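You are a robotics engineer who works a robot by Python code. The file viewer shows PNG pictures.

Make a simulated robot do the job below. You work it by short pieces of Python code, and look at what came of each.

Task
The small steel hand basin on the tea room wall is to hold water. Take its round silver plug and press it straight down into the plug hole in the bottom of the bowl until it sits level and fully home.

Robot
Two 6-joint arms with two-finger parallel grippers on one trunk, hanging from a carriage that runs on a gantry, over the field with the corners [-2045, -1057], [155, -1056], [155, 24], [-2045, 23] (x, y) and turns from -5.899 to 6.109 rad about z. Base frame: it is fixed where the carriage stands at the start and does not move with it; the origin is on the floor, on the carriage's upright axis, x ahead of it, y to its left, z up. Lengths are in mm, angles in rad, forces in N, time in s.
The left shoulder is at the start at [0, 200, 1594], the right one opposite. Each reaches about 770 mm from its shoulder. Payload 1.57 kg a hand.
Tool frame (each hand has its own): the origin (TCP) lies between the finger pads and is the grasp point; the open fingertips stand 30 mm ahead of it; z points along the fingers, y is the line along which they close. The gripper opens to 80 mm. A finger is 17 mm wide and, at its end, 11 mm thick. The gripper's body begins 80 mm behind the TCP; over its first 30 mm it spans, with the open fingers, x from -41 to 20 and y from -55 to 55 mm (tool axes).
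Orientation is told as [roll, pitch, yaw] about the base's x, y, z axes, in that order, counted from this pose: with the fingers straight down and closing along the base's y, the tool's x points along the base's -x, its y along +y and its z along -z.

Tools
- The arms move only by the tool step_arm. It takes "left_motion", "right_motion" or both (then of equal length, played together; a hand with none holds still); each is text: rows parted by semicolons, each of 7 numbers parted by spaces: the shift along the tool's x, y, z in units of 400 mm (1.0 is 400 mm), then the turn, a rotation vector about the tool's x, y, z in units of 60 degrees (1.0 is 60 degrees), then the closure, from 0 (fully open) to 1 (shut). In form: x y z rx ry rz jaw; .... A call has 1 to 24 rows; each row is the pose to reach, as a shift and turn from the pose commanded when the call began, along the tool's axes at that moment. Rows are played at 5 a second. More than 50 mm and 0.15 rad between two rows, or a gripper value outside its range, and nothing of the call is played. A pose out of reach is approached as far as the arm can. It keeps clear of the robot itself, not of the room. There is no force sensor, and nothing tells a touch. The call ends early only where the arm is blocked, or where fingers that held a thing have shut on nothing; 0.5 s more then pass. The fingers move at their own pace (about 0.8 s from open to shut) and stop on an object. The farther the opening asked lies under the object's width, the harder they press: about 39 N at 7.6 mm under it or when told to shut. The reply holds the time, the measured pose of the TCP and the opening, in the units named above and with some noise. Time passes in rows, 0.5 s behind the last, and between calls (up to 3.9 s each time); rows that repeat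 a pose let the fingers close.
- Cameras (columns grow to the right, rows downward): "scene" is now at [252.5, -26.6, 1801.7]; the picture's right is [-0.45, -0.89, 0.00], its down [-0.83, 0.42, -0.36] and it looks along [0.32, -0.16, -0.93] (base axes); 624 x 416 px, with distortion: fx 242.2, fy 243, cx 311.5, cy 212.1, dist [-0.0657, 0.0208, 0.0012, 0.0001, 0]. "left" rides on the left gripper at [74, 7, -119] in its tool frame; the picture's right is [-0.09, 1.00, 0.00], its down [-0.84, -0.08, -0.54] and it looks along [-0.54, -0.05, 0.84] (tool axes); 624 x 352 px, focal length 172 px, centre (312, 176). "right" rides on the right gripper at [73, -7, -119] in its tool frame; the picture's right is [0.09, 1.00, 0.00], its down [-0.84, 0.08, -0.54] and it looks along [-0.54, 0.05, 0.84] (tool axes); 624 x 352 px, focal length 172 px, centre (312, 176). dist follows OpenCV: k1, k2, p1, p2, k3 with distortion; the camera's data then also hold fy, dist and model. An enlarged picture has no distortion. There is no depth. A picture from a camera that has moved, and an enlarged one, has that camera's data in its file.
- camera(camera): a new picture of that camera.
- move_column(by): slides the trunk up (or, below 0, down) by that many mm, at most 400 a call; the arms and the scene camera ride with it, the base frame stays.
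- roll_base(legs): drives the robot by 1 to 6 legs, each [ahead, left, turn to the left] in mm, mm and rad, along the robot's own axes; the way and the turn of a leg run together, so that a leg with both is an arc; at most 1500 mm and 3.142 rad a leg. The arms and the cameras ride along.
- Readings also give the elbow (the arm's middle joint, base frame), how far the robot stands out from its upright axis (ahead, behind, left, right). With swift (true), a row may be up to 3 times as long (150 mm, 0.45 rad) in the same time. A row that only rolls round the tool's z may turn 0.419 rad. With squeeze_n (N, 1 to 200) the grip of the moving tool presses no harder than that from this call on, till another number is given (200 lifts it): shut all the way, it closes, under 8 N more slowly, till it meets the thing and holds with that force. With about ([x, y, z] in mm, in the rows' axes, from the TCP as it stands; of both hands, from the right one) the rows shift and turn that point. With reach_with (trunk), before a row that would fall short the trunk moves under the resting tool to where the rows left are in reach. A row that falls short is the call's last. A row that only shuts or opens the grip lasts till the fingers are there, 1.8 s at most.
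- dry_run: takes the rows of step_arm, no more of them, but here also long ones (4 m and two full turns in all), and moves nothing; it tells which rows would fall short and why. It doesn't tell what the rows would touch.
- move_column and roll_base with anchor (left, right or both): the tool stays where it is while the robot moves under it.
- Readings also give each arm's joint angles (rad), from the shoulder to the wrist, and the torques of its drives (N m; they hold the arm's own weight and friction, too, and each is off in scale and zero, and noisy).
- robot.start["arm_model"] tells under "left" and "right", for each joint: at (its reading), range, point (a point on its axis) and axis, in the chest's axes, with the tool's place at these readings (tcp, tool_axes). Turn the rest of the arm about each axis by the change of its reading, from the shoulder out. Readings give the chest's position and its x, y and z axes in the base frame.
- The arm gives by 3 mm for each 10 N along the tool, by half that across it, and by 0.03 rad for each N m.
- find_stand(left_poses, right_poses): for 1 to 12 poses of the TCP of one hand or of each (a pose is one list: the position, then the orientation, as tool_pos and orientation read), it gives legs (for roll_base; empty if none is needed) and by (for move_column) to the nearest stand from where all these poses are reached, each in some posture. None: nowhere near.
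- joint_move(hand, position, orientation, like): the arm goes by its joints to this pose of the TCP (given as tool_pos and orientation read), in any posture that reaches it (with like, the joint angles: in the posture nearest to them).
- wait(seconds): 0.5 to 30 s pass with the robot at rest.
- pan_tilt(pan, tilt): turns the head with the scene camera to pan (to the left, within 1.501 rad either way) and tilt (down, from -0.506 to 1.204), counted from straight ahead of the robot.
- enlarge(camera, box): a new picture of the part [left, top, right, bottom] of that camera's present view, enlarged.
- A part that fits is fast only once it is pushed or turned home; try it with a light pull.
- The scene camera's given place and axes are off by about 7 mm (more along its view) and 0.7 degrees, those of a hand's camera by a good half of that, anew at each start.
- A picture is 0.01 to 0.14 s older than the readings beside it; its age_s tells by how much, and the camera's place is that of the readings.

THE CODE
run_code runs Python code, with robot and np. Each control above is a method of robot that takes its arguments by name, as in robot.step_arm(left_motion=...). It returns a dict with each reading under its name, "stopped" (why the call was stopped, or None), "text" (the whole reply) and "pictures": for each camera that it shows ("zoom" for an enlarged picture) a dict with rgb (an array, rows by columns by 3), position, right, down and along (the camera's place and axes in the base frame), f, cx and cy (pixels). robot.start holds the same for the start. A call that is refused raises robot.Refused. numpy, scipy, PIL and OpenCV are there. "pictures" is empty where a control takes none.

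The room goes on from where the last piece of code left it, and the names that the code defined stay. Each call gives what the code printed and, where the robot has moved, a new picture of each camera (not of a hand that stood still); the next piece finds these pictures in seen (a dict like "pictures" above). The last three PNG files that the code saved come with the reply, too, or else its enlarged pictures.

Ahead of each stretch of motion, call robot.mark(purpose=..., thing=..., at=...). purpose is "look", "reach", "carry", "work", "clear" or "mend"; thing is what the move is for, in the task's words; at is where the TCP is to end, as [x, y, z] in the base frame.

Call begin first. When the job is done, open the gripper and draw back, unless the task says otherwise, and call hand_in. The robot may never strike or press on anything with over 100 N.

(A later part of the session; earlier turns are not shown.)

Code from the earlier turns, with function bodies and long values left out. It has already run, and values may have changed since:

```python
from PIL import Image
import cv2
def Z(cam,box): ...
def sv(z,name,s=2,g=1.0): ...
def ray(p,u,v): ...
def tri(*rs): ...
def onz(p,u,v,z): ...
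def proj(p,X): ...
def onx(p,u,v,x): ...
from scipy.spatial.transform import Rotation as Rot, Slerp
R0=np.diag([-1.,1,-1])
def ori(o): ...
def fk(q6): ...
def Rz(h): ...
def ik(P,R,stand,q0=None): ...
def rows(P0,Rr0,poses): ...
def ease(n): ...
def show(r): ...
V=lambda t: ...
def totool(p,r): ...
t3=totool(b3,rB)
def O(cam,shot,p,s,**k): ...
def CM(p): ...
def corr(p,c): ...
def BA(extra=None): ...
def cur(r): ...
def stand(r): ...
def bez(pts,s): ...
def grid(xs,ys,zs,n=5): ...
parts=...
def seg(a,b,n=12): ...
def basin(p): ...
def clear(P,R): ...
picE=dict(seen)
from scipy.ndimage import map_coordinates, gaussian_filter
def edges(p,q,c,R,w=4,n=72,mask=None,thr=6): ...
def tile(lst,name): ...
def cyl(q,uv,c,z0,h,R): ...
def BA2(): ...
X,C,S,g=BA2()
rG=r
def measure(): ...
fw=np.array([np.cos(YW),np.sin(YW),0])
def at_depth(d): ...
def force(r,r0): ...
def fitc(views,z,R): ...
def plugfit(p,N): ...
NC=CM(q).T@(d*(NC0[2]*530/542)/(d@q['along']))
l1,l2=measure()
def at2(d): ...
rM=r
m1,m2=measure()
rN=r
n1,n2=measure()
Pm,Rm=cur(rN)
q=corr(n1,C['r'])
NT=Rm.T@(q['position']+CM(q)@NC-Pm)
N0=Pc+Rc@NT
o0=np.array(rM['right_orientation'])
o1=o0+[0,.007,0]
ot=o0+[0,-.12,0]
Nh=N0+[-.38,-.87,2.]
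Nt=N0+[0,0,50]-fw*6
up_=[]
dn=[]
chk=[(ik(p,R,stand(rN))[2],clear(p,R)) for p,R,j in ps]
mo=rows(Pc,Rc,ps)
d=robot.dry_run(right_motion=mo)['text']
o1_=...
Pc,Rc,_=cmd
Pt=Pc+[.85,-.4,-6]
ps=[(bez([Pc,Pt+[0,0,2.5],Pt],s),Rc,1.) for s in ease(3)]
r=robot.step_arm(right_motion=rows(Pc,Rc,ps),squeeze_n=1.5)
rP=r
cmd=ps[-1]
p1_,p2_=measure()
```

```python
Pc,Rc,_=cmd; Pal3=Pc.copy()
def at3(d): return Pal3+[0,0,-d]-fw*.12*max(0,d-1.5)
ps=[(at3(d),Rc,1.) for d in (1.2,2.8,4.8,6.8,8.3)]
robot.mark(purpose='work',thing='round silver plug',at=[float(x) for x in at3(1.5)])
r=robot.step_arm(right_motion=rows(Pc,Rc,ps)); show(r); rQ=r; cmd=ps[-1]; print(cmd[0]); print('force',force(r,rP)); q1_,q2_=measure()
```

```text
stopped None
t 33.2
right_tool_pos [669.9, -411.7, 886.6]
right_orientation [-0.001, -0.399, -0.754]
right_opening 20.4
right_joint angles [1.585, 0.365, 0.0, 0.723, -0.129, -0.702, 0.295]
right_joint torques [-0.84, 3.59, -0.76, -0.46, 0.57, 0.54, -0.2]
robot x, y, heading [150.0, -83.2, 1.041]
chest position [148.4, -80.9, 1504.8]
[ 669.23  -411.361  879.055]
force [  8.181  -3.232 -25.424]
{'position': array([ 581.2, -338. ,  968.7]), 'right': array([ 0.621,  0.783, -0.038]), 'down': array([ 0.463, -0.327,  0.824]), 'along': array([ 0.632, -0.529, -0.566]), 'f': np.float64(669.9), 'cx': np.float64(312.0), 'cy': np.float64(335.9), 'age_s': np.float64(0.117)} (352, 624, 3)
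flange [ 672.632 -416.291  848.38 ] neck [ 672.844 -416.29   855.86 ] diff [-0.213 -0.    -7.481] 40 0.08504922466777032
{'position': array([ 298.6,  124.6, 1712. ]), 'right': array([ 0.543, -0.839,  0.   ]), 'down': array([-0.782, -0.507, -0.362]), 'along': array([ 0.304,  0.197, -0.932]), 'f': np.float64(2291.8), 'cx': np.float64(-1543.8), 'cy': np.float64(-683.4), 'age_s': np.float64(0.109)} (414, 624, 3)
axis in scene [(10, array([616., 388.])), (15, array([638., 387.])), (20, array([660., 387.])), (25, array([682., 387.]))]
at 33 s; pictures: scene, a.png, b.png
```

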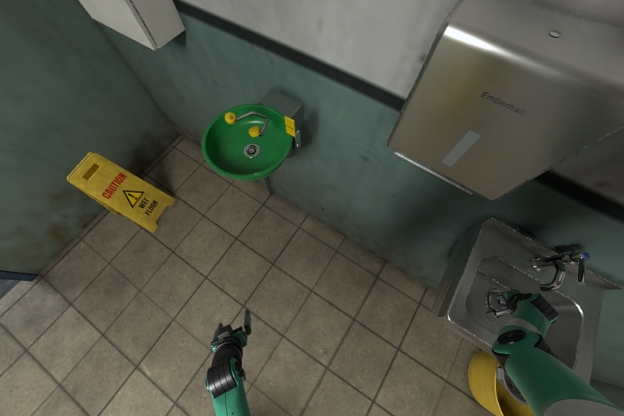

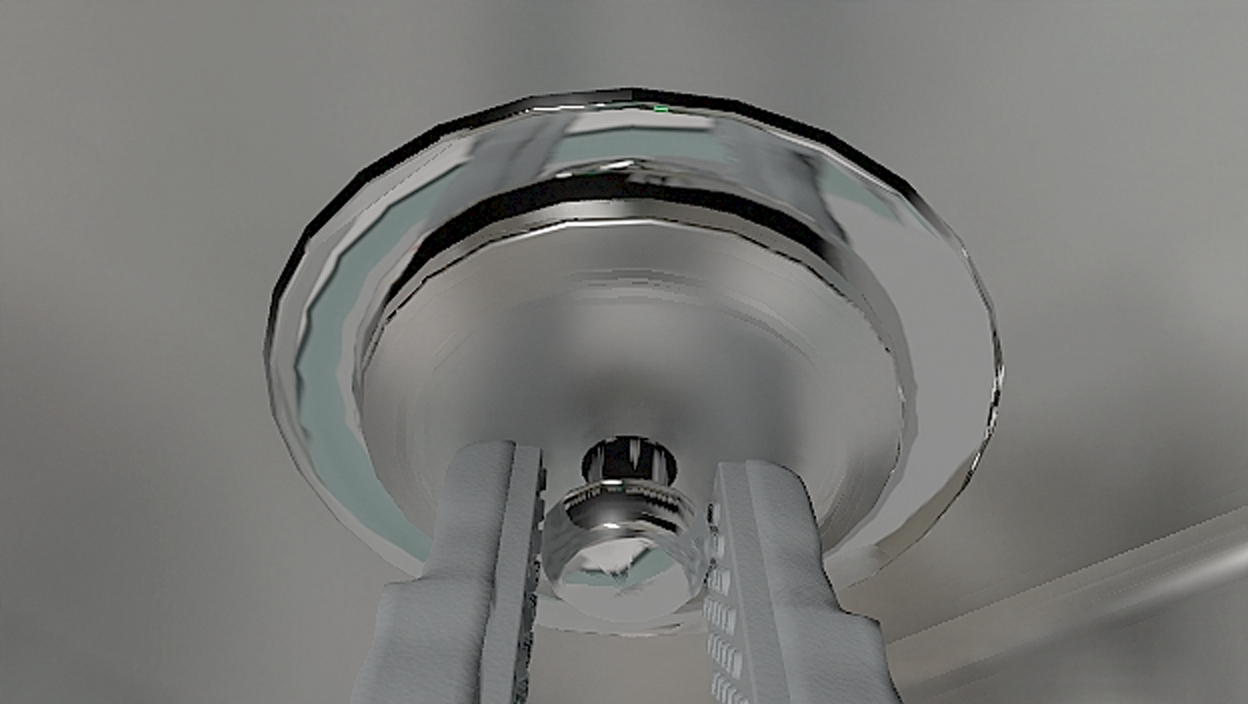

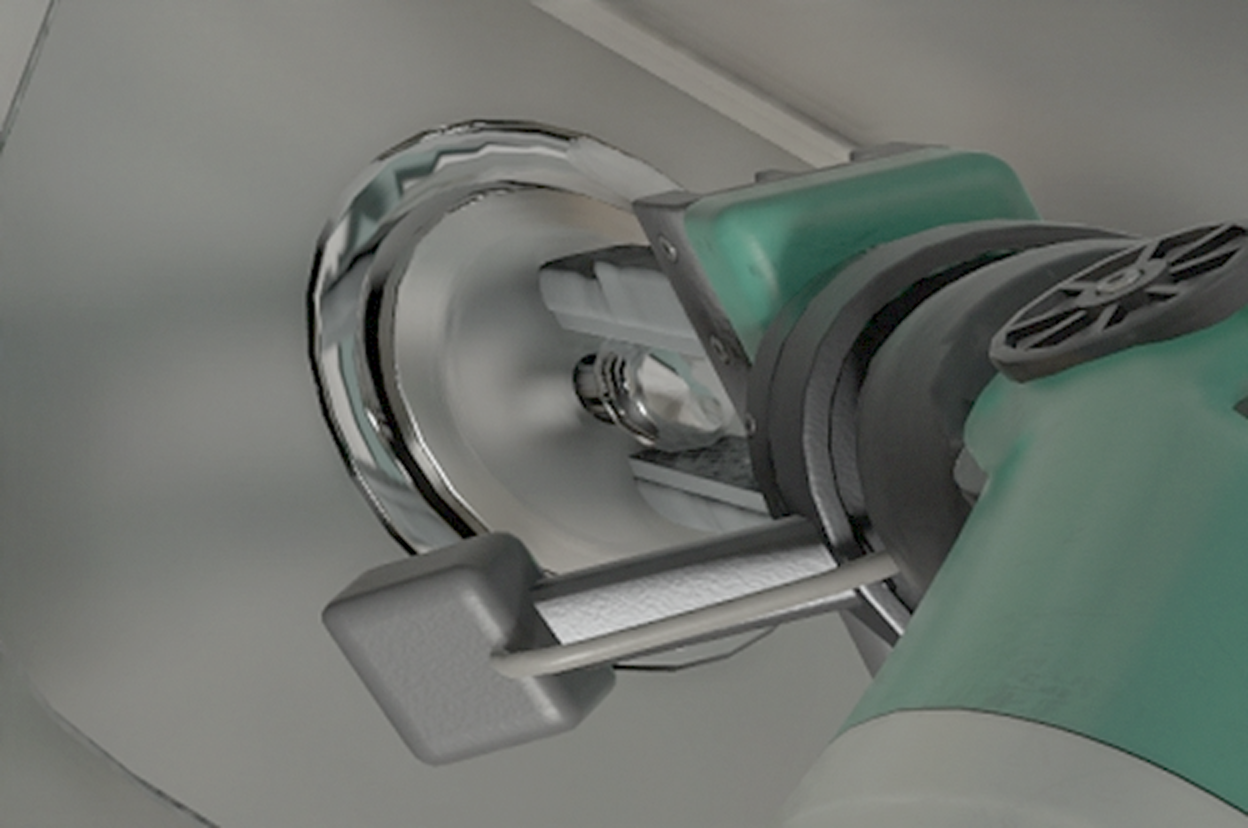

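```python
q3=Z('right',[280,94,348,132]); 
Pc,Rc,_=cmd
ps=[(at3(d),Rc,1.) for d in (6,3.5,1.8,.6,-.7,-2.)]
robot.mark(purpose='work',thing='round silver plug',at=[float(x) for x in ps[-1][0]])
r=robot.step_arm(right_motion=rows(Pc,Rc,ps)); show(r); rR=r; cmd=ps[-1]; print(cmd[0]); print('force',force(r,rP)); r1_,r2_=measure(); sv(q3,'c.png',2,.45)
```

```text
{'position': array([ 581.2, -338. ,  968.7]), 'right': array([ 0.621,  0.783, -0.038]), 'down': array([ 0.463, -0.327,  0.824]), 'along': array([ 0.632, -0.529, -0.566]), 'f': np.float64(1576.2), 'cx': np.float64(293.6), 'cy': np.float64(754.1), 'age_s': np.float64(0.117)} (352, 624, 3)
stopped None
t 34.8
right_tool_pos [669.4, -412.0, 891.3]
right_orientation [-0.001, -0.4, -0.755]
right_opening 20.3
right_joint angles [1.585, 0.347, 0.0, 0.771, -0.126, -0.73, 0.29]
right_joint torques [0.46, 8.07, -0.54, 3.45, 0.03, 0.28, -0.2]
robot x, y, heading [150.1, -83.2, 1.041]
chest position [148.6, -80.7, 1504.5]
[ 669.827 -411.917  889.355]
force [-3.782  1.426  4.547]
{'position': array([ 581.1, -338.8,  972. ]), 'right': array([ 0.621,  0.783, -0.038]), 'down': array([ 0.46 , -0.325,  0.826]), 'along': array([ 0.635, -0.53 , -0.562]), 'f': np.float64(669.9), 'cx': np.float64(312.0), 'cy': np.float64(335.9), 'age_s': np.float64(0.1)} (352, 624, 3)
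flange [ 673.022 -417.185  848.706] neck [ 673.262 -417.278  859.702] diff [ -0.24    0.093 -10.996] 42 0.06791234508745703
{'position': array([ 298.7,  124.8, 1711.7]), 'right': array([ 0.544, -0.839,  0.   ]), 'down': array([-0.782, -0.507, -0.362]), 'along': array([ 0.304,  0.197, -0.932]), 'f': np.float64(2291.8), 'cx': np.float64(-1543.8), 'cy': np.float64(-683.4), 'age_s': np.float64(0.091)} (414, 624, 3)
axis in scene [(10, array([620., 391.])), (15, array([642., 390.])), (20, array([664., 390.])), (25, array([687., 390.]))]
at 35 s; pictures: scene, right, a.png, b.png, c.png
```

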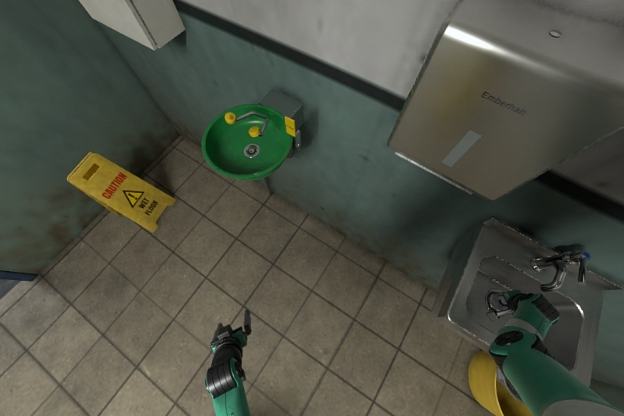

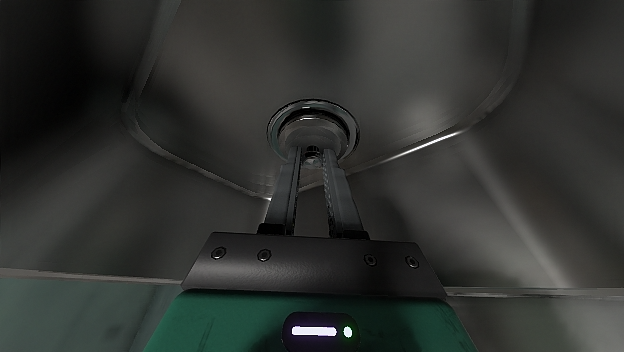

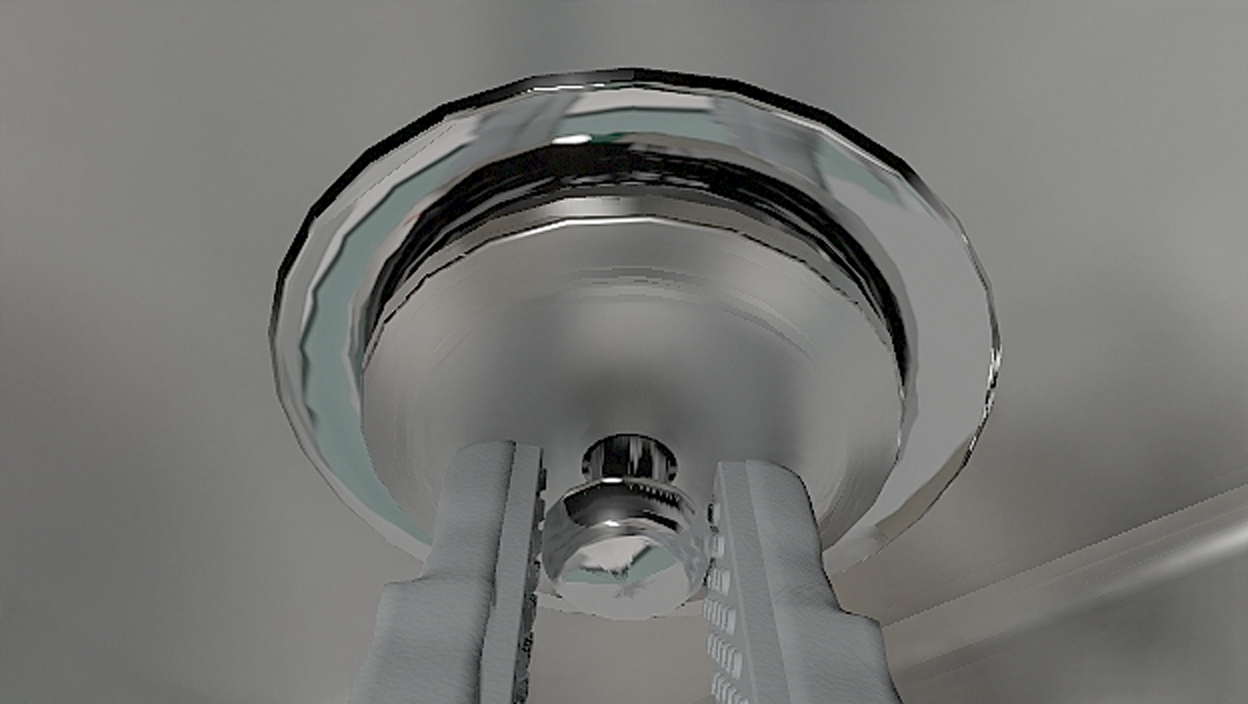

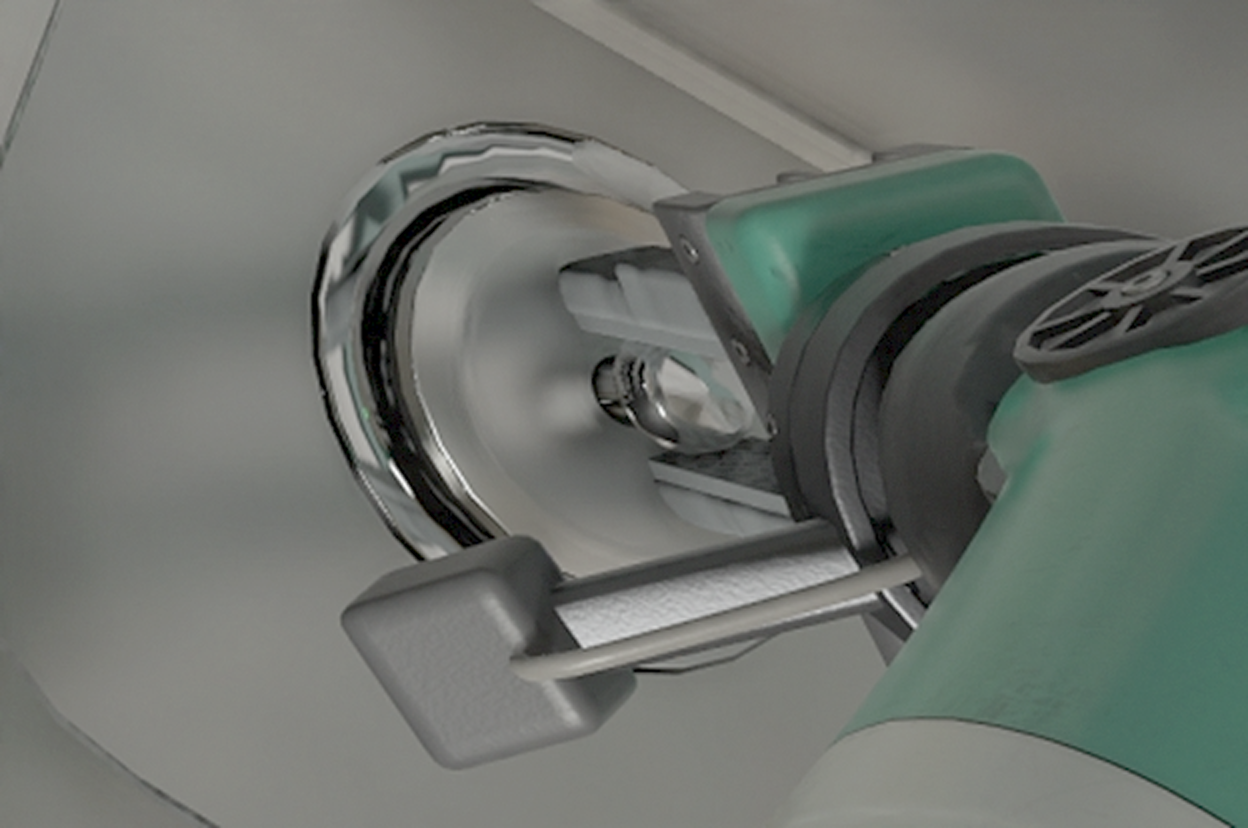

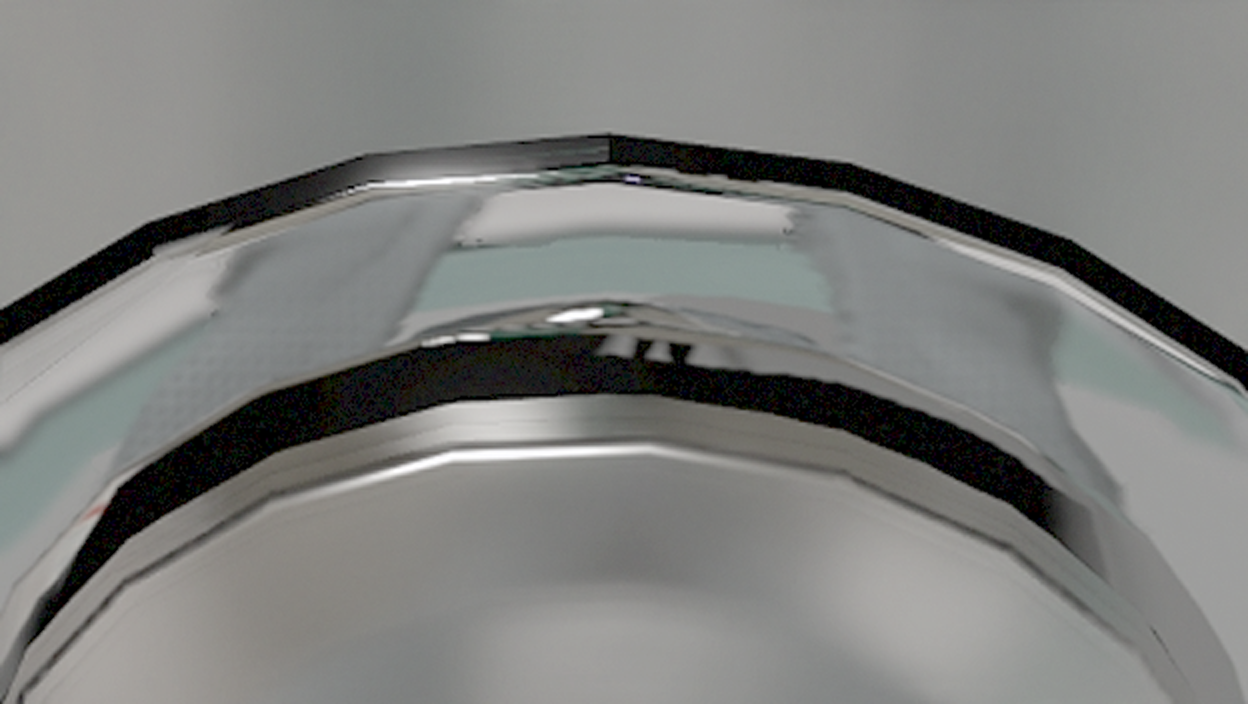

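```python
def gray(p): return gaussian_filter((255*(p['rgb']/255.)**.55).mean(2),.7).astype(np.float32)
for nm,p in zip('LMNOPQR',(l1,m1,n1,o1_,p1_,q1_,r1_)):
    gi=gray(p); pr=gi[104:118,306:322].mean(1); i=pr.argmax(); a=104+i+.5*(pr[i-1]-pr[i+1])/(pr[i-1]-2*pr[i]+pr[i+1])
    pr=gi[236:246,302:312].mean(1); i=pr.argmax(); b=236+i+.5*(pr[i-1]-pr[i+1])/(pr[i-1]-2*pr[i]+pr[i+1]); print(nm,round(a,2),round(b,2))
pe=picE['right']; q=corr(pe,C['r']+S['r4'])
for uv in ((160,0),(140,55),(120,108),(37,0),(47,130)): print(uv,onz(q,*uv,969).round(0))
s1=Z('scene',[440,290,530,350]); s2=Z('right',[0,0,624,352])
q=corr(s1,C['s']+S['s5']); P,R=cur(rR)
im=cv2.resize((255*(s1['rgb']/255.)**.55).astype(np.uint8),None,fx=2,fy=2,interpolation=cv2.INTER_CUBIC)
tt=corr(t3,C['r'])
box2=np.array([tt['position']+a*tt['right']+b*tt['down']+c*tt['along'] for a in(-13,13) for b in(-13,13) for c in(0,-18)])
uv=proj(q,box2@R.T+P)*2
for i in range(8):
    for k in (1,2,4):
        if i^k>i: cv2.line(im,tuple(uv[i].astype(int)),tuple(uv[i^k].astype(int)),(255,0,0),1)
uv=proj(q,np.array([[533,-300,969],[533,-500,969]]))*2; cv2.line(im,tuple(uv[0].astype(int)),tuple(uv[1].astype(int)),(0,255,0),1)
Image.fromarray(im).save('a.png'); sv(pe,'b.png',2,.55)
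N0=P+R@NT
for yw in (-.754,-.45,-.3,-.164):
    Rr=ori([0,-.401,yw]); Pp_=N0-[0,0,3.5]-Rr@NT; B=box2@Rr.T+Pp_; print(yw,B[np.argsort(B[:,0])[:4]].round(0).tolist(),ik(Pp_,Rr,stand(rR)),clear(Pp_,Rr),clear(Pp_+[0,0,30],Rr))
```

```text
L 111.24 240.67
M 111.63 241.92
N 110.75 240.66
O 110.66 240.67
P 110.43 240.64
Q 110.75 240.69
R 109.75 239.66
(160, 0) [ 535. -404.  969.]
(140, 55) [ 535. -445.  969.]
(120, 108) [ 534. -509.  969.]
(37, 0) [ 494. -456.  969.]
(47, 130) [ 495. -603.  969.]
{'position': array([ 298.7,  124.8, 1711.7]), 'right': array([ 0.544, -0.839,  0.   ]), 'down': array([-0.782, -0.507, -0.362]), 'along': array([ 0.304,  0.197, -0.932]), 'f': np.float64(1539.9), 'cx': np.float64(-835.4), 'cy': np.float64(-503.0), 'age_s': np.float64(0.091)} (414, 624, 3)
{'position': array([ 581.1, -338.8,  972. ]), 'right': array([ 0.621,  0.783, -0.038]), 'down': array([ 0.46 , -0.325,  0.826]), 'along': array([ 0.635, -0.53 , -0.562]), 'f': np.float64(171.8), 'cx': np.float64(312.0), 'cy': np.float64(176.0), 'age_s': np.float64(0.1)} (352, 624, 3)
-0.754 [[555.0, -334.0, 971.0], [567.0, -343.0, 961.0], [567.0, -343.0, 993.0], [572.0, -314.0, 970.0]] (array([ 1.585,  0.362,  0.729, -0.128, -0.702,  0.295]), 0.0, 0.258) ((25, 'box'), (12, 'cam')) ((14, 'box'), (28, 'cam'))
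-0.45 [[536.0, -374.0, 971.0], [545.0, -349.0, 970.0], [550.0, -379.0, 961.0], [550.0, -378.0, 993.0]] (array([ 1.672,  0.358,  0.735,  0.108, -0.701, -0.247]), 0.0, 0.196) ((32, 'box'), (-5, 'cam')) ((20, 'box'), (17, 'cam'))
-0.3 [[531.0, -395.0, 971.0], [536.0, -369.0, 970.0], [545.0, -398.0, 961.0], [545.0, -397.0, 993.0]] (array([ 1.713,  0.381,  0.696,  0.218, -0.712, -0.509]), 0.0, 0.154) ((34, 'box'), (-6, 'cam')) ((22, 'box'), (15, 'cam'))
-0.164 [[529.0, -415.0, 971.0], [531.0, -389.0, 970.0], [544.0, -415.0, 993.0], [544.0, -416.0, 961.0]] (array([ 1.748,  0.418,  0.63 ,  0.308, -0.723, -0.739]), 0.0, 0.12) ((36, 'box'), (-6, 'cam')) ((24, 'box'), (15, 'cam'))
at 35 s; pictures: a.png, b.png
```

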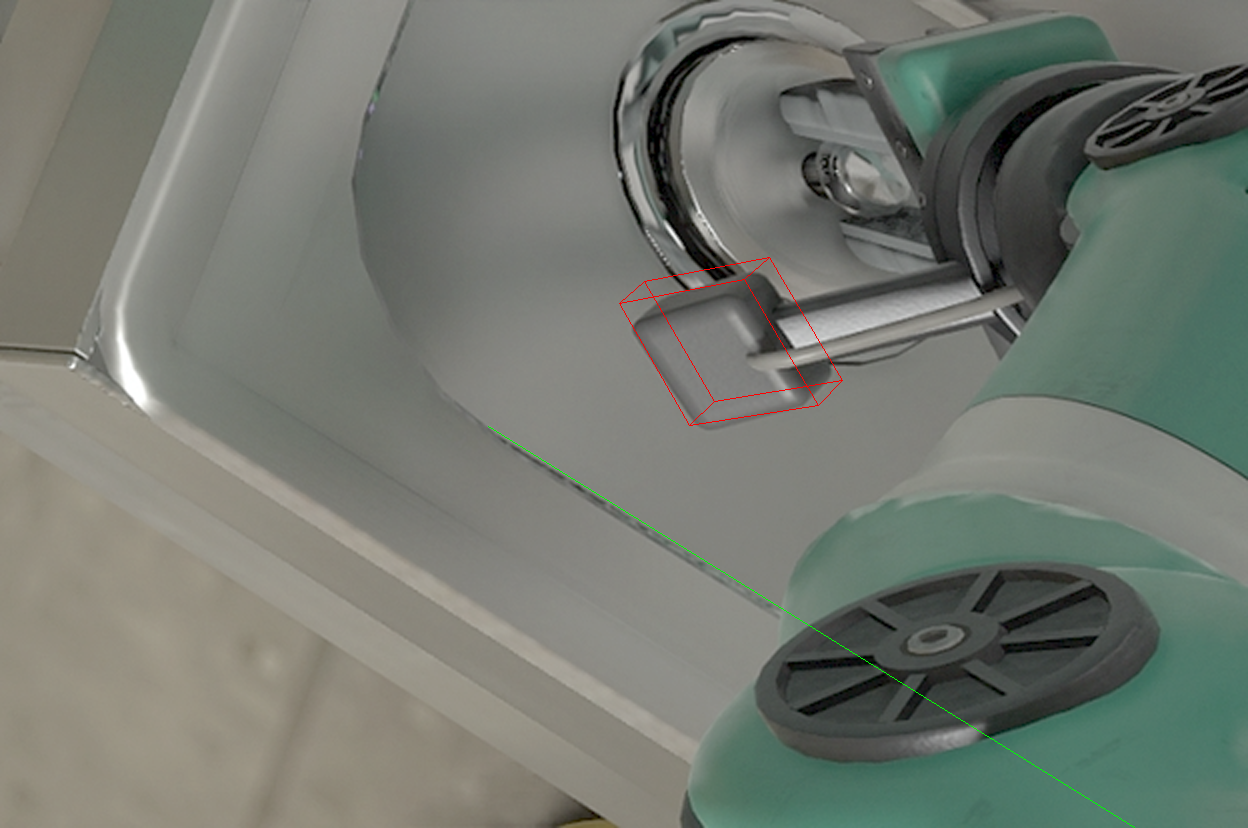

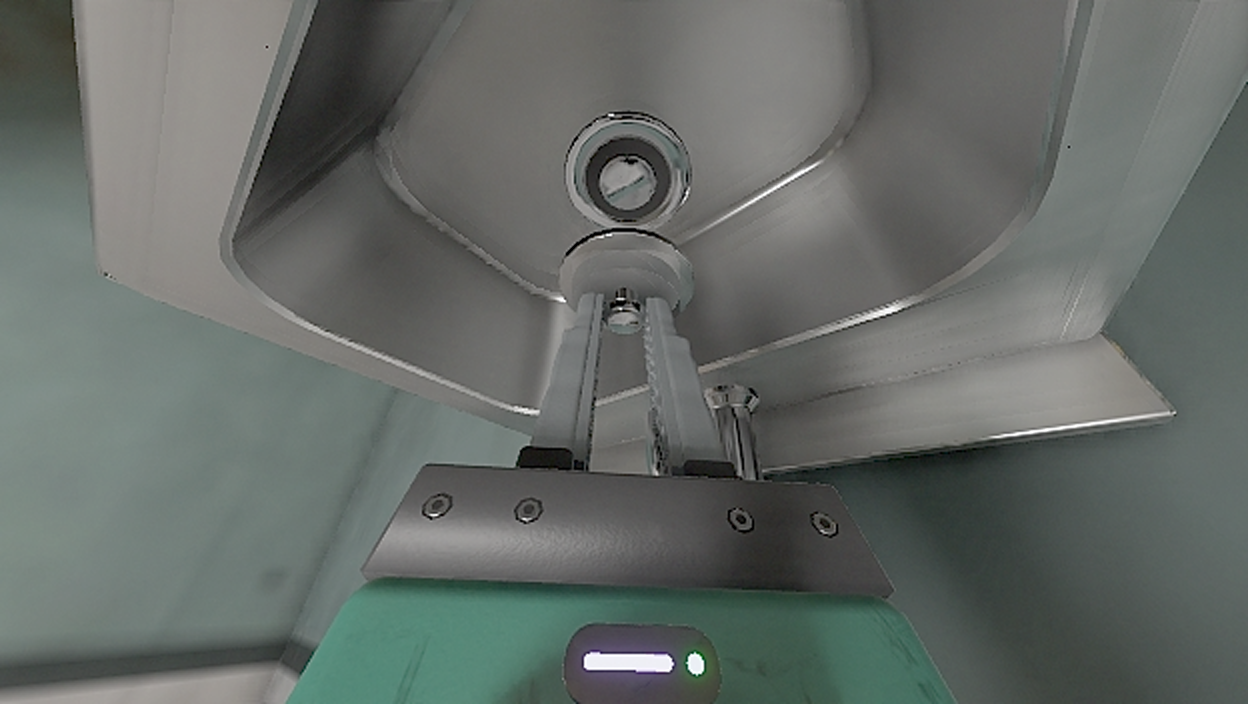

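```python
parts['cam']=np.array([tt['position']+a*tt['right']+b*tt['down']+c*tt['along'] for a in(-15,0,13) for b in(-13,0,13) for c in(0,-6,-12,-18)])
Pc,Rc,_=cmd; KT2=NT+13*(Rc.T@[0,0,1.]); K0=Pc+Rc@KT2; oc=Rot.from_matrix(Rc@R0).as_euler('xyz'); print(oc)
ps=[]
for d,s in ((1.5,.05),(3,.25),(3.7,.6),(4,.9),(4,1.)):
    Rr=ori(oc+[0,.08*s,0]); ps.append((K0-[0,0,d]-Rr@KT2,Rr,1.))
print([(ik(p,R,stand(rR))[2],clear(p,R)) for p,R,j in ps])
robot.mark(purpose='mend',thing='round silver plug',at=[float(x) for x in ps[-1][0]])
r=robot.step_arm(right_motion=rows(Pc,Rc,ps)); show(r); rS=r; cmd=ps[-1]; print(cmd[0]); s1_,s2_=measure()
```

```text
[-0.002 -0.401 -0.753]
[(0.255, ((24, 'box'), (22, 'cam'))), (0.256, ((23, 'box'), (23, 'cam'))), (0.246, ((19, 'box'), (26, 'cam'))), (0.24, ((16, 'box'), (29, 'cam'))), (0.238, ((15, 'box'), (30, 'cam')))]
stopped None
t 36.2
right_tool_pos [669.8, -413.7, 887.7]
right_orientation [-0.004, -0.321, -0.753]
right_opening 20.3
right_joint angles [1.595, 0.442, 0.0, 0.623, -0.099, -0.75, 0.265]
right_joint torques [0.47, 9.34, -0.22, 2.36, 0.1, 0.08, -0.19]
robot x, y, heading [150.1, -83.2, 1.041]
chest position [148.6, -80.7, 1504.5]
[ 670.879 -412.903  885.92 ]
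{'position': array([ 586.5, -343. ,  977.7]), 'right': array([ 0.618,  0.785, -0.033]), 'down': array([ 0.508, -0.367,  0.779]), 'along': array([ 0.6  , -0.498, -0.626]), 'f': np.float64(669.9), 'cx': np.float64(312.0), 'cy': np.float64(335.9), 'age_s': np.float64(0.115)} (352, 624, 3)
flange [ 671.987 -415.696  848.289] neck [ 671.7   -415.269  856.129] diff [ 0.288 -0.427 -7.84 ] 38 0.07653906120796705
{'position': array([ 298.7,  124.8, 1711.7]), 'right': array([ 0.544, -0.839,  0.   ]), 'down': array([-0.782, -0.507, -0.362]), 'along': array([ 0.304,  0.197, -0.932]), 'f': np.float64(2291.8), 'cx': np.float64(-1543.8), 'cy': np.float64(-683.4), 'age_s': np.float64(0.107)} (414, 624, 3)
axis in scene [(10, array([620., 391.])), (15, array([642., 390.])), (20, array([664., 390.])), (25, array([687., 390.]))]
at 36 s; pictures: scene, right, a.png, b.png
```

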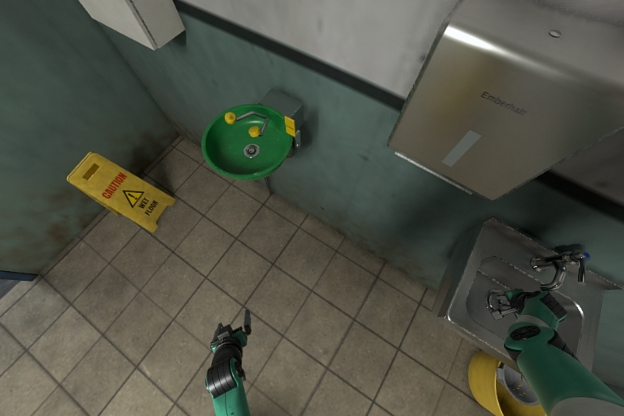

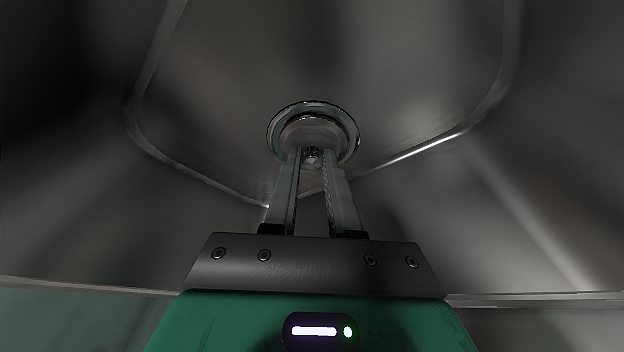

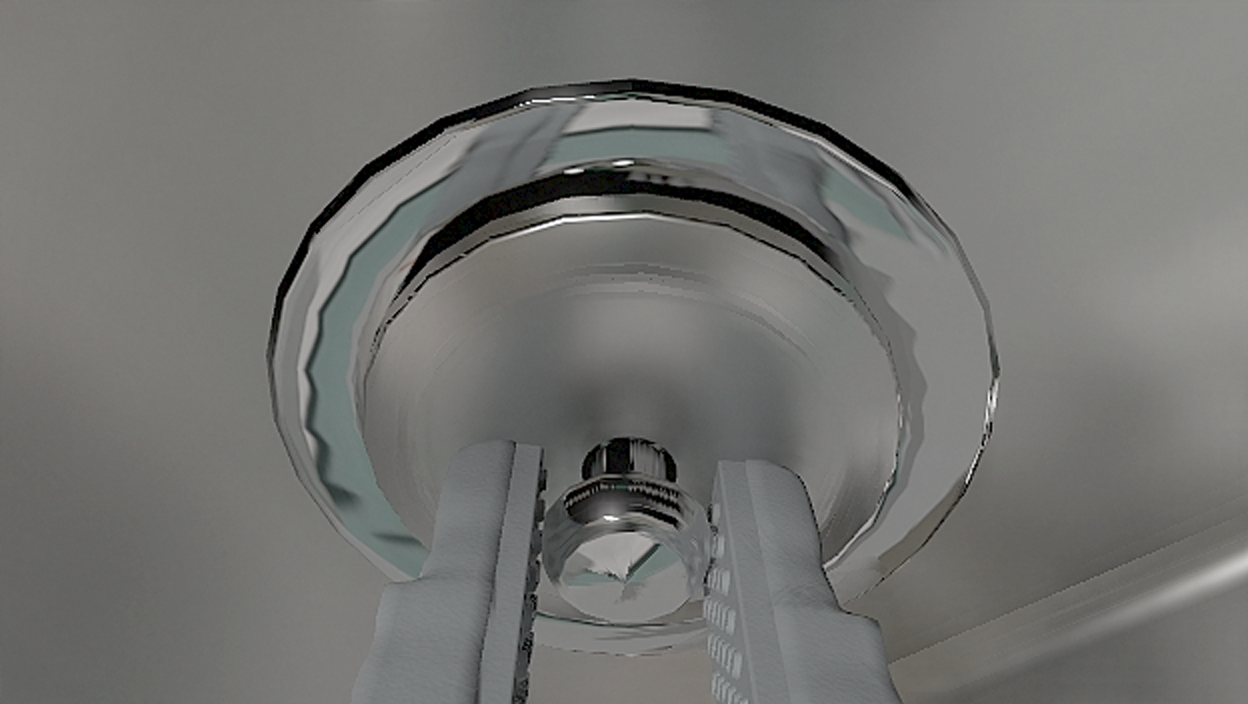

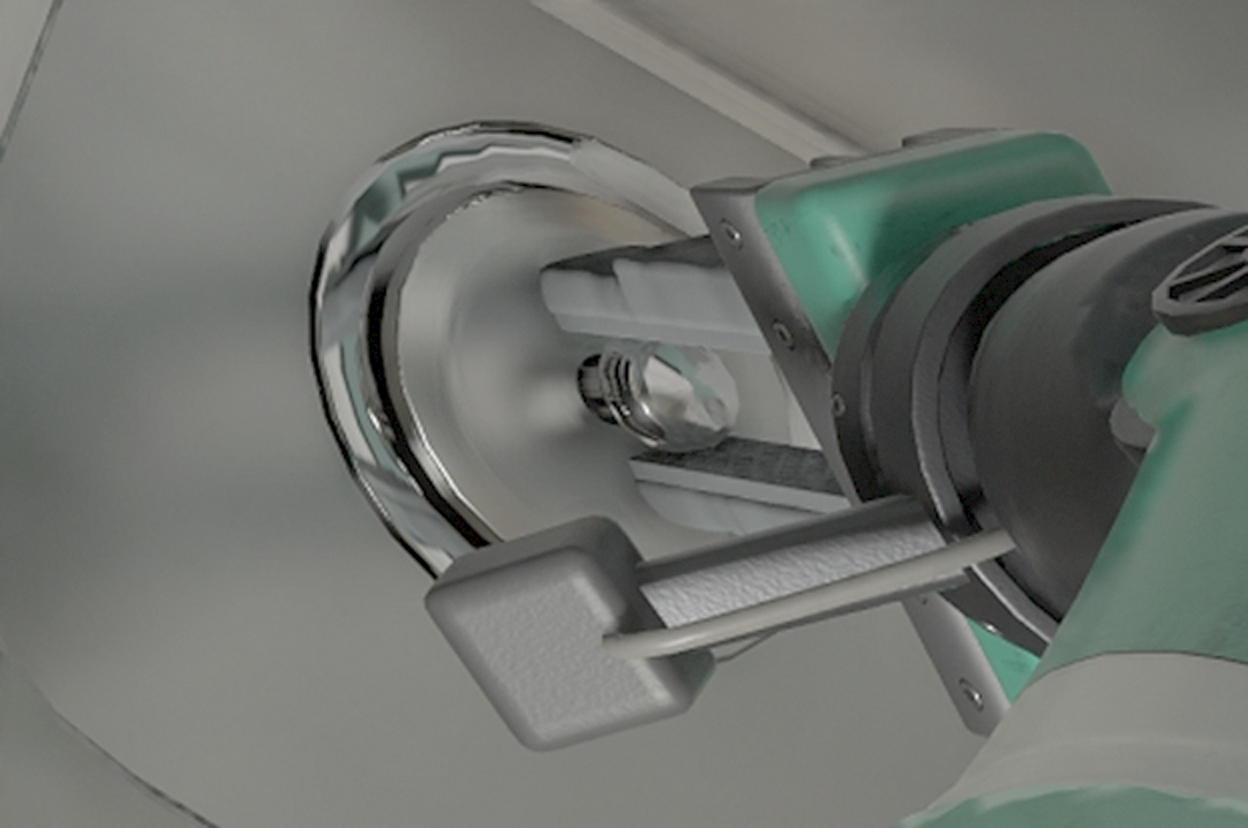

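```python
Pc,Rc,_=cmd; Pm,Rm=cur(rS); q=corr(s1_,C['r']); o,d=ray(q,315,235.5); NC=CM(q).T@(d*(NC[2]+.8)/(d@q['along']))
NT=Rm.T@(q['position']+CM(q)@NC-Pm); Fl=np.array([671.987,-415.696,848.289]); offs=q['position']+CM(q)@NC-Fl; print(NT,offs)
N0=Pc+Rc@NT; o0=Rot.from_matrix(Rc@R0).as_euler('xyz'); o1=np.array([-.001,-.322,-.19]); ot=np.array([0,-.5,-.47])
Nh=N0+[-offs[0],-offs[1],5.]; Nt=N0+[-5,3,44]
up_=[];dn=[]
for s in ease(7):
    Rr=ori(bez([o0,o0+[0,-.03,.05],ot],s)); up_.append((bez([N0,N0+[0,0,26],Nt],s)-Rr@NT,Rr,1.))
for s in ease(8):
    Rr=ori(bez([ot,o1+[0,-.04,-.05],o1],s)); dn.append((bez([Nt,Nh+[0,0,22],Nh],s)-Rr@NT,Rr,1.))
ps=up_+dn; chk=[(ik(p,R,stand(rS))[2],clear(p,R)) for p,R,j in ps]; print(chk,clear(ps[-1][0]-[0,0,5],ps[-1][1]),ik(ps[-1][0]-[0,0,15],ps[-1][1],stand(rS)))
mo=rows(Pc,Rc,ps); d=robot.dry_run(right_motion=mo)['text']; print(d)
if 'would fall short' not in d and min(c[1][0][0] for c in chk)>=8 and min(c[1][1][0] for c in chk)>=8 and min(c[0] for c in chk)>0:
    robot.mark(purpose='mend',thing='round silver plug',at=[float(x) for x in ps[-1][0]])
    r=robot.step_arm(right_motion=mo,squeeze_n=6); show(r); rT=r; cmd=ps[-1]; print(cmd[0]); t1_,t2_=measure()
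```

```text
[ 6.893  0.342 31.21 ] [ 0.374 -0.106  7.619]
[(0.198, ((15, 'box'), (30, 'cam'))), (0.146, ((15, 'box'), (30, 'cam'))), (0.103, ((17, 'box'), (30, 'cam'))), (0.082, ((20, 'box'), (28, 'cam'))), (0.082, ((25, 'box'), (24, 'cam'))), (0.093, ((31, 'box'), (21, 'cam'))), (0.102, ((35, 'box'), (20, 'cam'))), (0.089, ((33, 'box'), (20, 'cam'))), (0.072, ((29, 'box'), (21, 'cam'))), (0.062, ((27, 'box'), (21, 'cam'))), (0.066, ((25, 'box'), (20, 'cam'))), (0.086, ((24, 'box'), (20, 'cam'))), (0.12, ((23, 'box'), (18, 'cam'))), (0.156, ((23, 'box'), (16, 'cam'))), (0.157, ((23, 'box'), (15, 'cam')))] ((25, 'box'), (11, 'cam')) (array([ 1.709,  0.595,  0.251,  0.267, -0.566, -0.681]), 3.7, 0.158)
every row is in reach
stopped None
t 39.8
right_tool_pos [669.2, -413.9, 891.9]
right_orientation [-0.003, -0.325, -0.195]
right_opening 20.3
right_joint angles [1.714, 0.45, 0.0, 0.632, 0.202, -0.799, -0.595]
right_joint torques [0.21, 9.72, -0.43, 3.14, 0.22, 0.26, -0.19]
robot x, y, heading [150.1, -83.2, 1.041]
chest position [148.6, -80.7, 1504.5]
[ 669.772 -414.529  890.916]
{'position': array([ 561.9, -399.3,  981.7]), 'right': array([ 0.108,  0.994, -0.03 ]), 'down': array([ 0.624, -0.044,  0.78 ]), 'along': array([ 0.774, -0.103, -0.625]), 'f': np.float64(669.9), 'cx': np.float64(312.0), 'cy': np.float64(335.9), 'age_s': np.float64(0.113)} (352, 624, 3)
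flange [ 673.866 -415.924  847.502] neck [ 673.504 -415.224  860.064] diff [  0.361  -0.7   -12.562] 41 0.08451675634813682
{'position': array([ 298.7,  124.8, 1711.7]), 'right': array([ 0.544, -0.839,  0.   ]), 'down': array([-0.782, -0.507, -0.362]), 'along': array([ 0.304,  0.197, -0.932]), 'f': np.float64(2291.8), 'cx': np.float64(-1543.8), 'cy': np.float64(-683.4), 'age_s': np.float64(0.105)} (414, 624, 3)
axis in scene [(10, array([620., 391.])), (15, array([642., 390.])), (20, array([664., 390.])), (25, array([687., 390.]))]
at 40 s; pictures: scene, right, a.png, b.png
```

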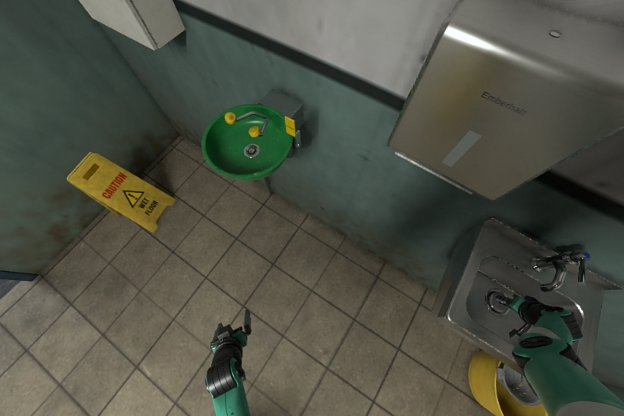

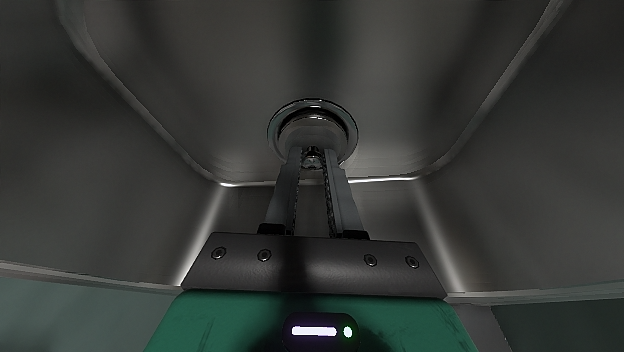

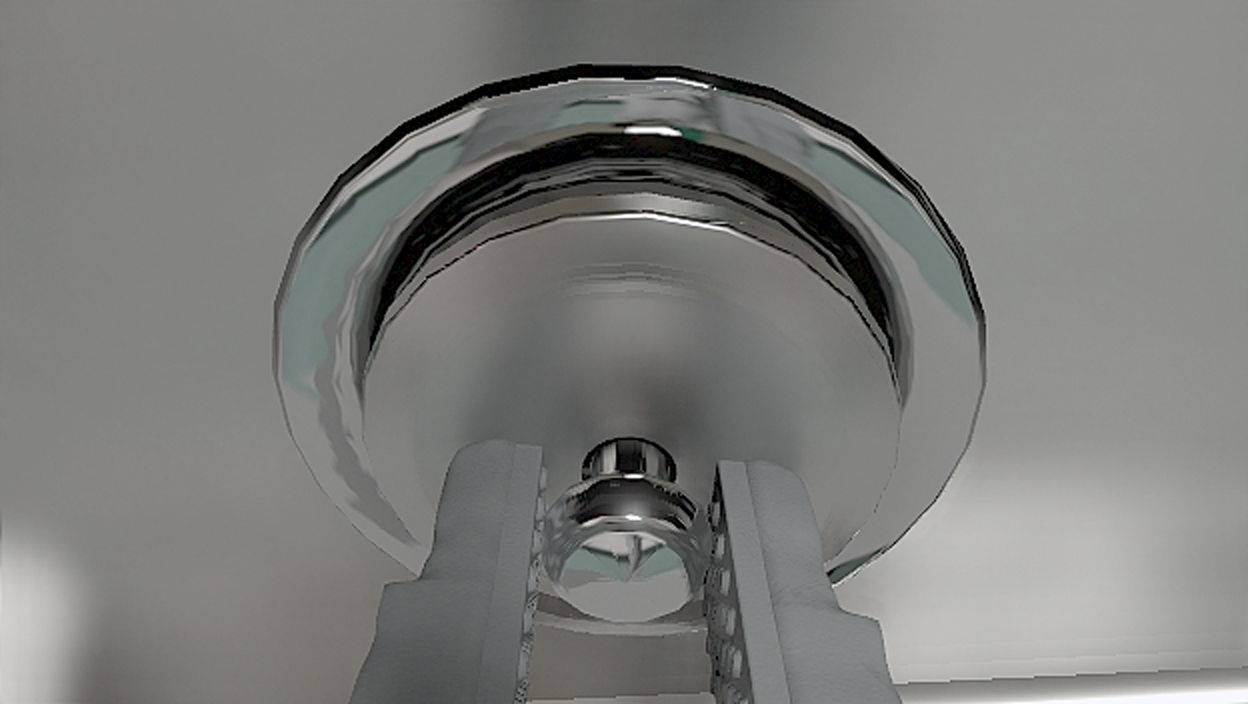

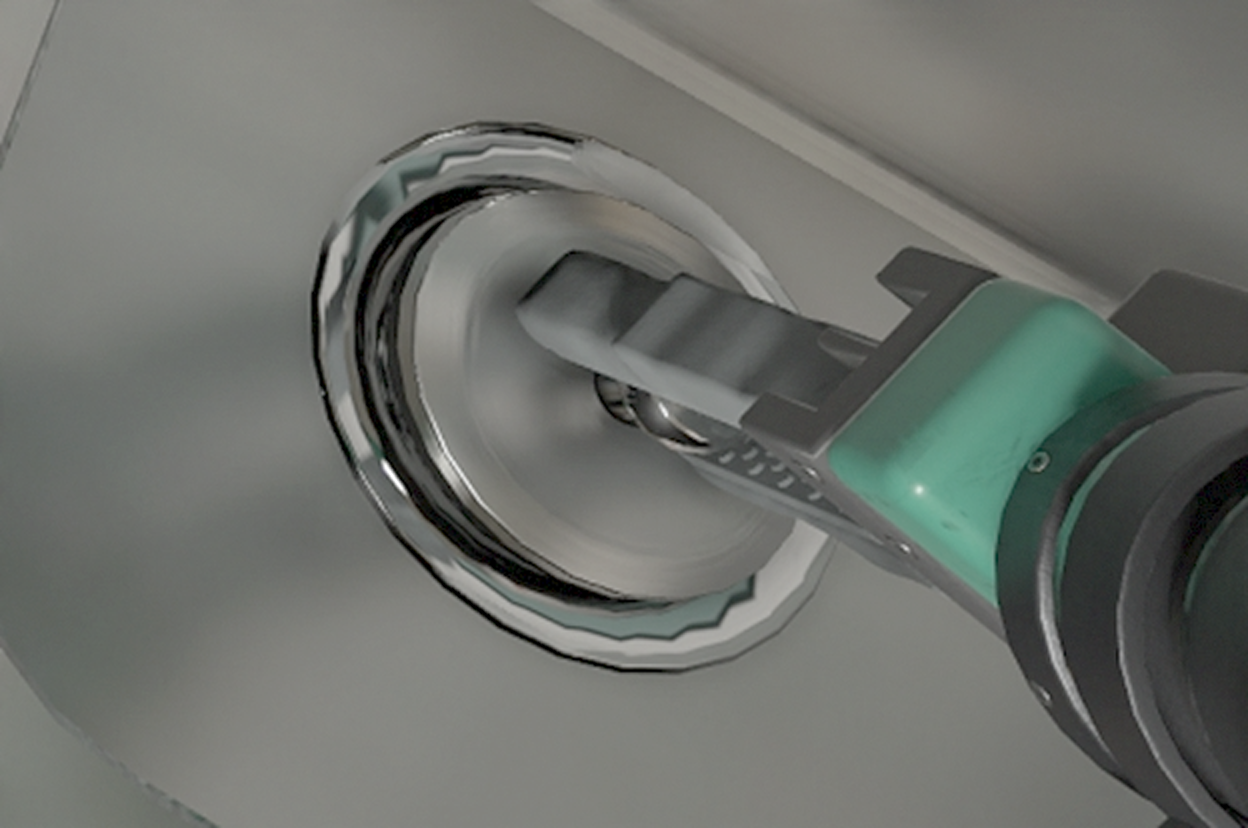

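```python
Pc,Rc,_=cmd; Pal4=Pc.copy()
def at4(d): return Pal4+np.array([.2,-.5,0])*min(1,max(d,0)/3)+[0,0,-d]-fw*.1*max(0,d-5)
ps=[(at4(d),Rc,1.) for d in (1.5,3.5,5.5,7.5,9)]
print([ik(p,R,stand(rT))[0][2].round(2) for p,R,j in ps]); mo=rows(Pc,Rc,ps); d=robot.dry_run(right_motion=mo)['text']; print(d)
if 'would fall short' not in d:
    robot.mark(purpose='work',thing='round silver plug',at=[float(x) for x in at4(5)])
    r=robot.step_arm(right_motion=mo,squeeze_n=1.5); show(r); rU=r; cmd=ps[-1]; print(cmd[0]); print('force',force(r,rT)); u1_,u2_=measure()
```

```text
[np.float64(0.55), np.float64(0.51), np.float64(0.46), np.float64(0.4), np.float64(0.33)]
every row is in reach
stopped None
t 41.2
right_tool_pos [669.2, -414.8, 887.6]
right_orientation [0.0, -0.318, -0.196]
right_opening 20.4
right_joint angles [1.714, 0.508, 0.0, 0.496, 0.216, -0.731, -0.616]
right_joint torques [0.22, 6.53, -0.24, 1.73, -0.38, 1.52, -0.14]
robot x, y, heading [150.0, -83.1, 1.041]
chest position [148.5, -80.4, 1504.9]
[ 669.68  -414.756  881.916]
force [  9.421  -6.581 -25.016]
{'position': array([ 563.1, -400.8,  978.1]), 'right': array([ 0.107,  0.994, -0.028]), 'down': array([ 0.628, -0.046,  0.777]), 'along': array([ 0.771, -0.101, -0.629]), 'f': np.float64(669.9), 'cx': np.float64(312.0), 'cy': np.float64(335.9), 'age_s': np.float64(0.096)} (352, 624, 3)
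flange [ 673.694 -416.13   848.666] neck [ 674.098 -416.286  855.856] diff [-0.404  0.156 -7.19 ] 39 0.0876304640182255
{'position': array([ 298.6,  125. , 1712.2]), 'right': array([ 0.544, -0.839, -0.   ]), 'down': array([-0.782, -0.507, -0.362]), 'along': array([ 0.304,  0.197, -0.932]), 'f': np.float64(2291.8), 'cx': np.float64(-1543.8), 'cy': np.float64(-683.4), 'age_s': np.float64(0.121)} (414, 624, 3)
axis in scene [(10, array([621., 392.])), (15, array([643., 392.])), (20, array([665., 391.])), (25, array([688., 391.]))]
at 41 s; pictures: scene, right, a.png, b.png
```

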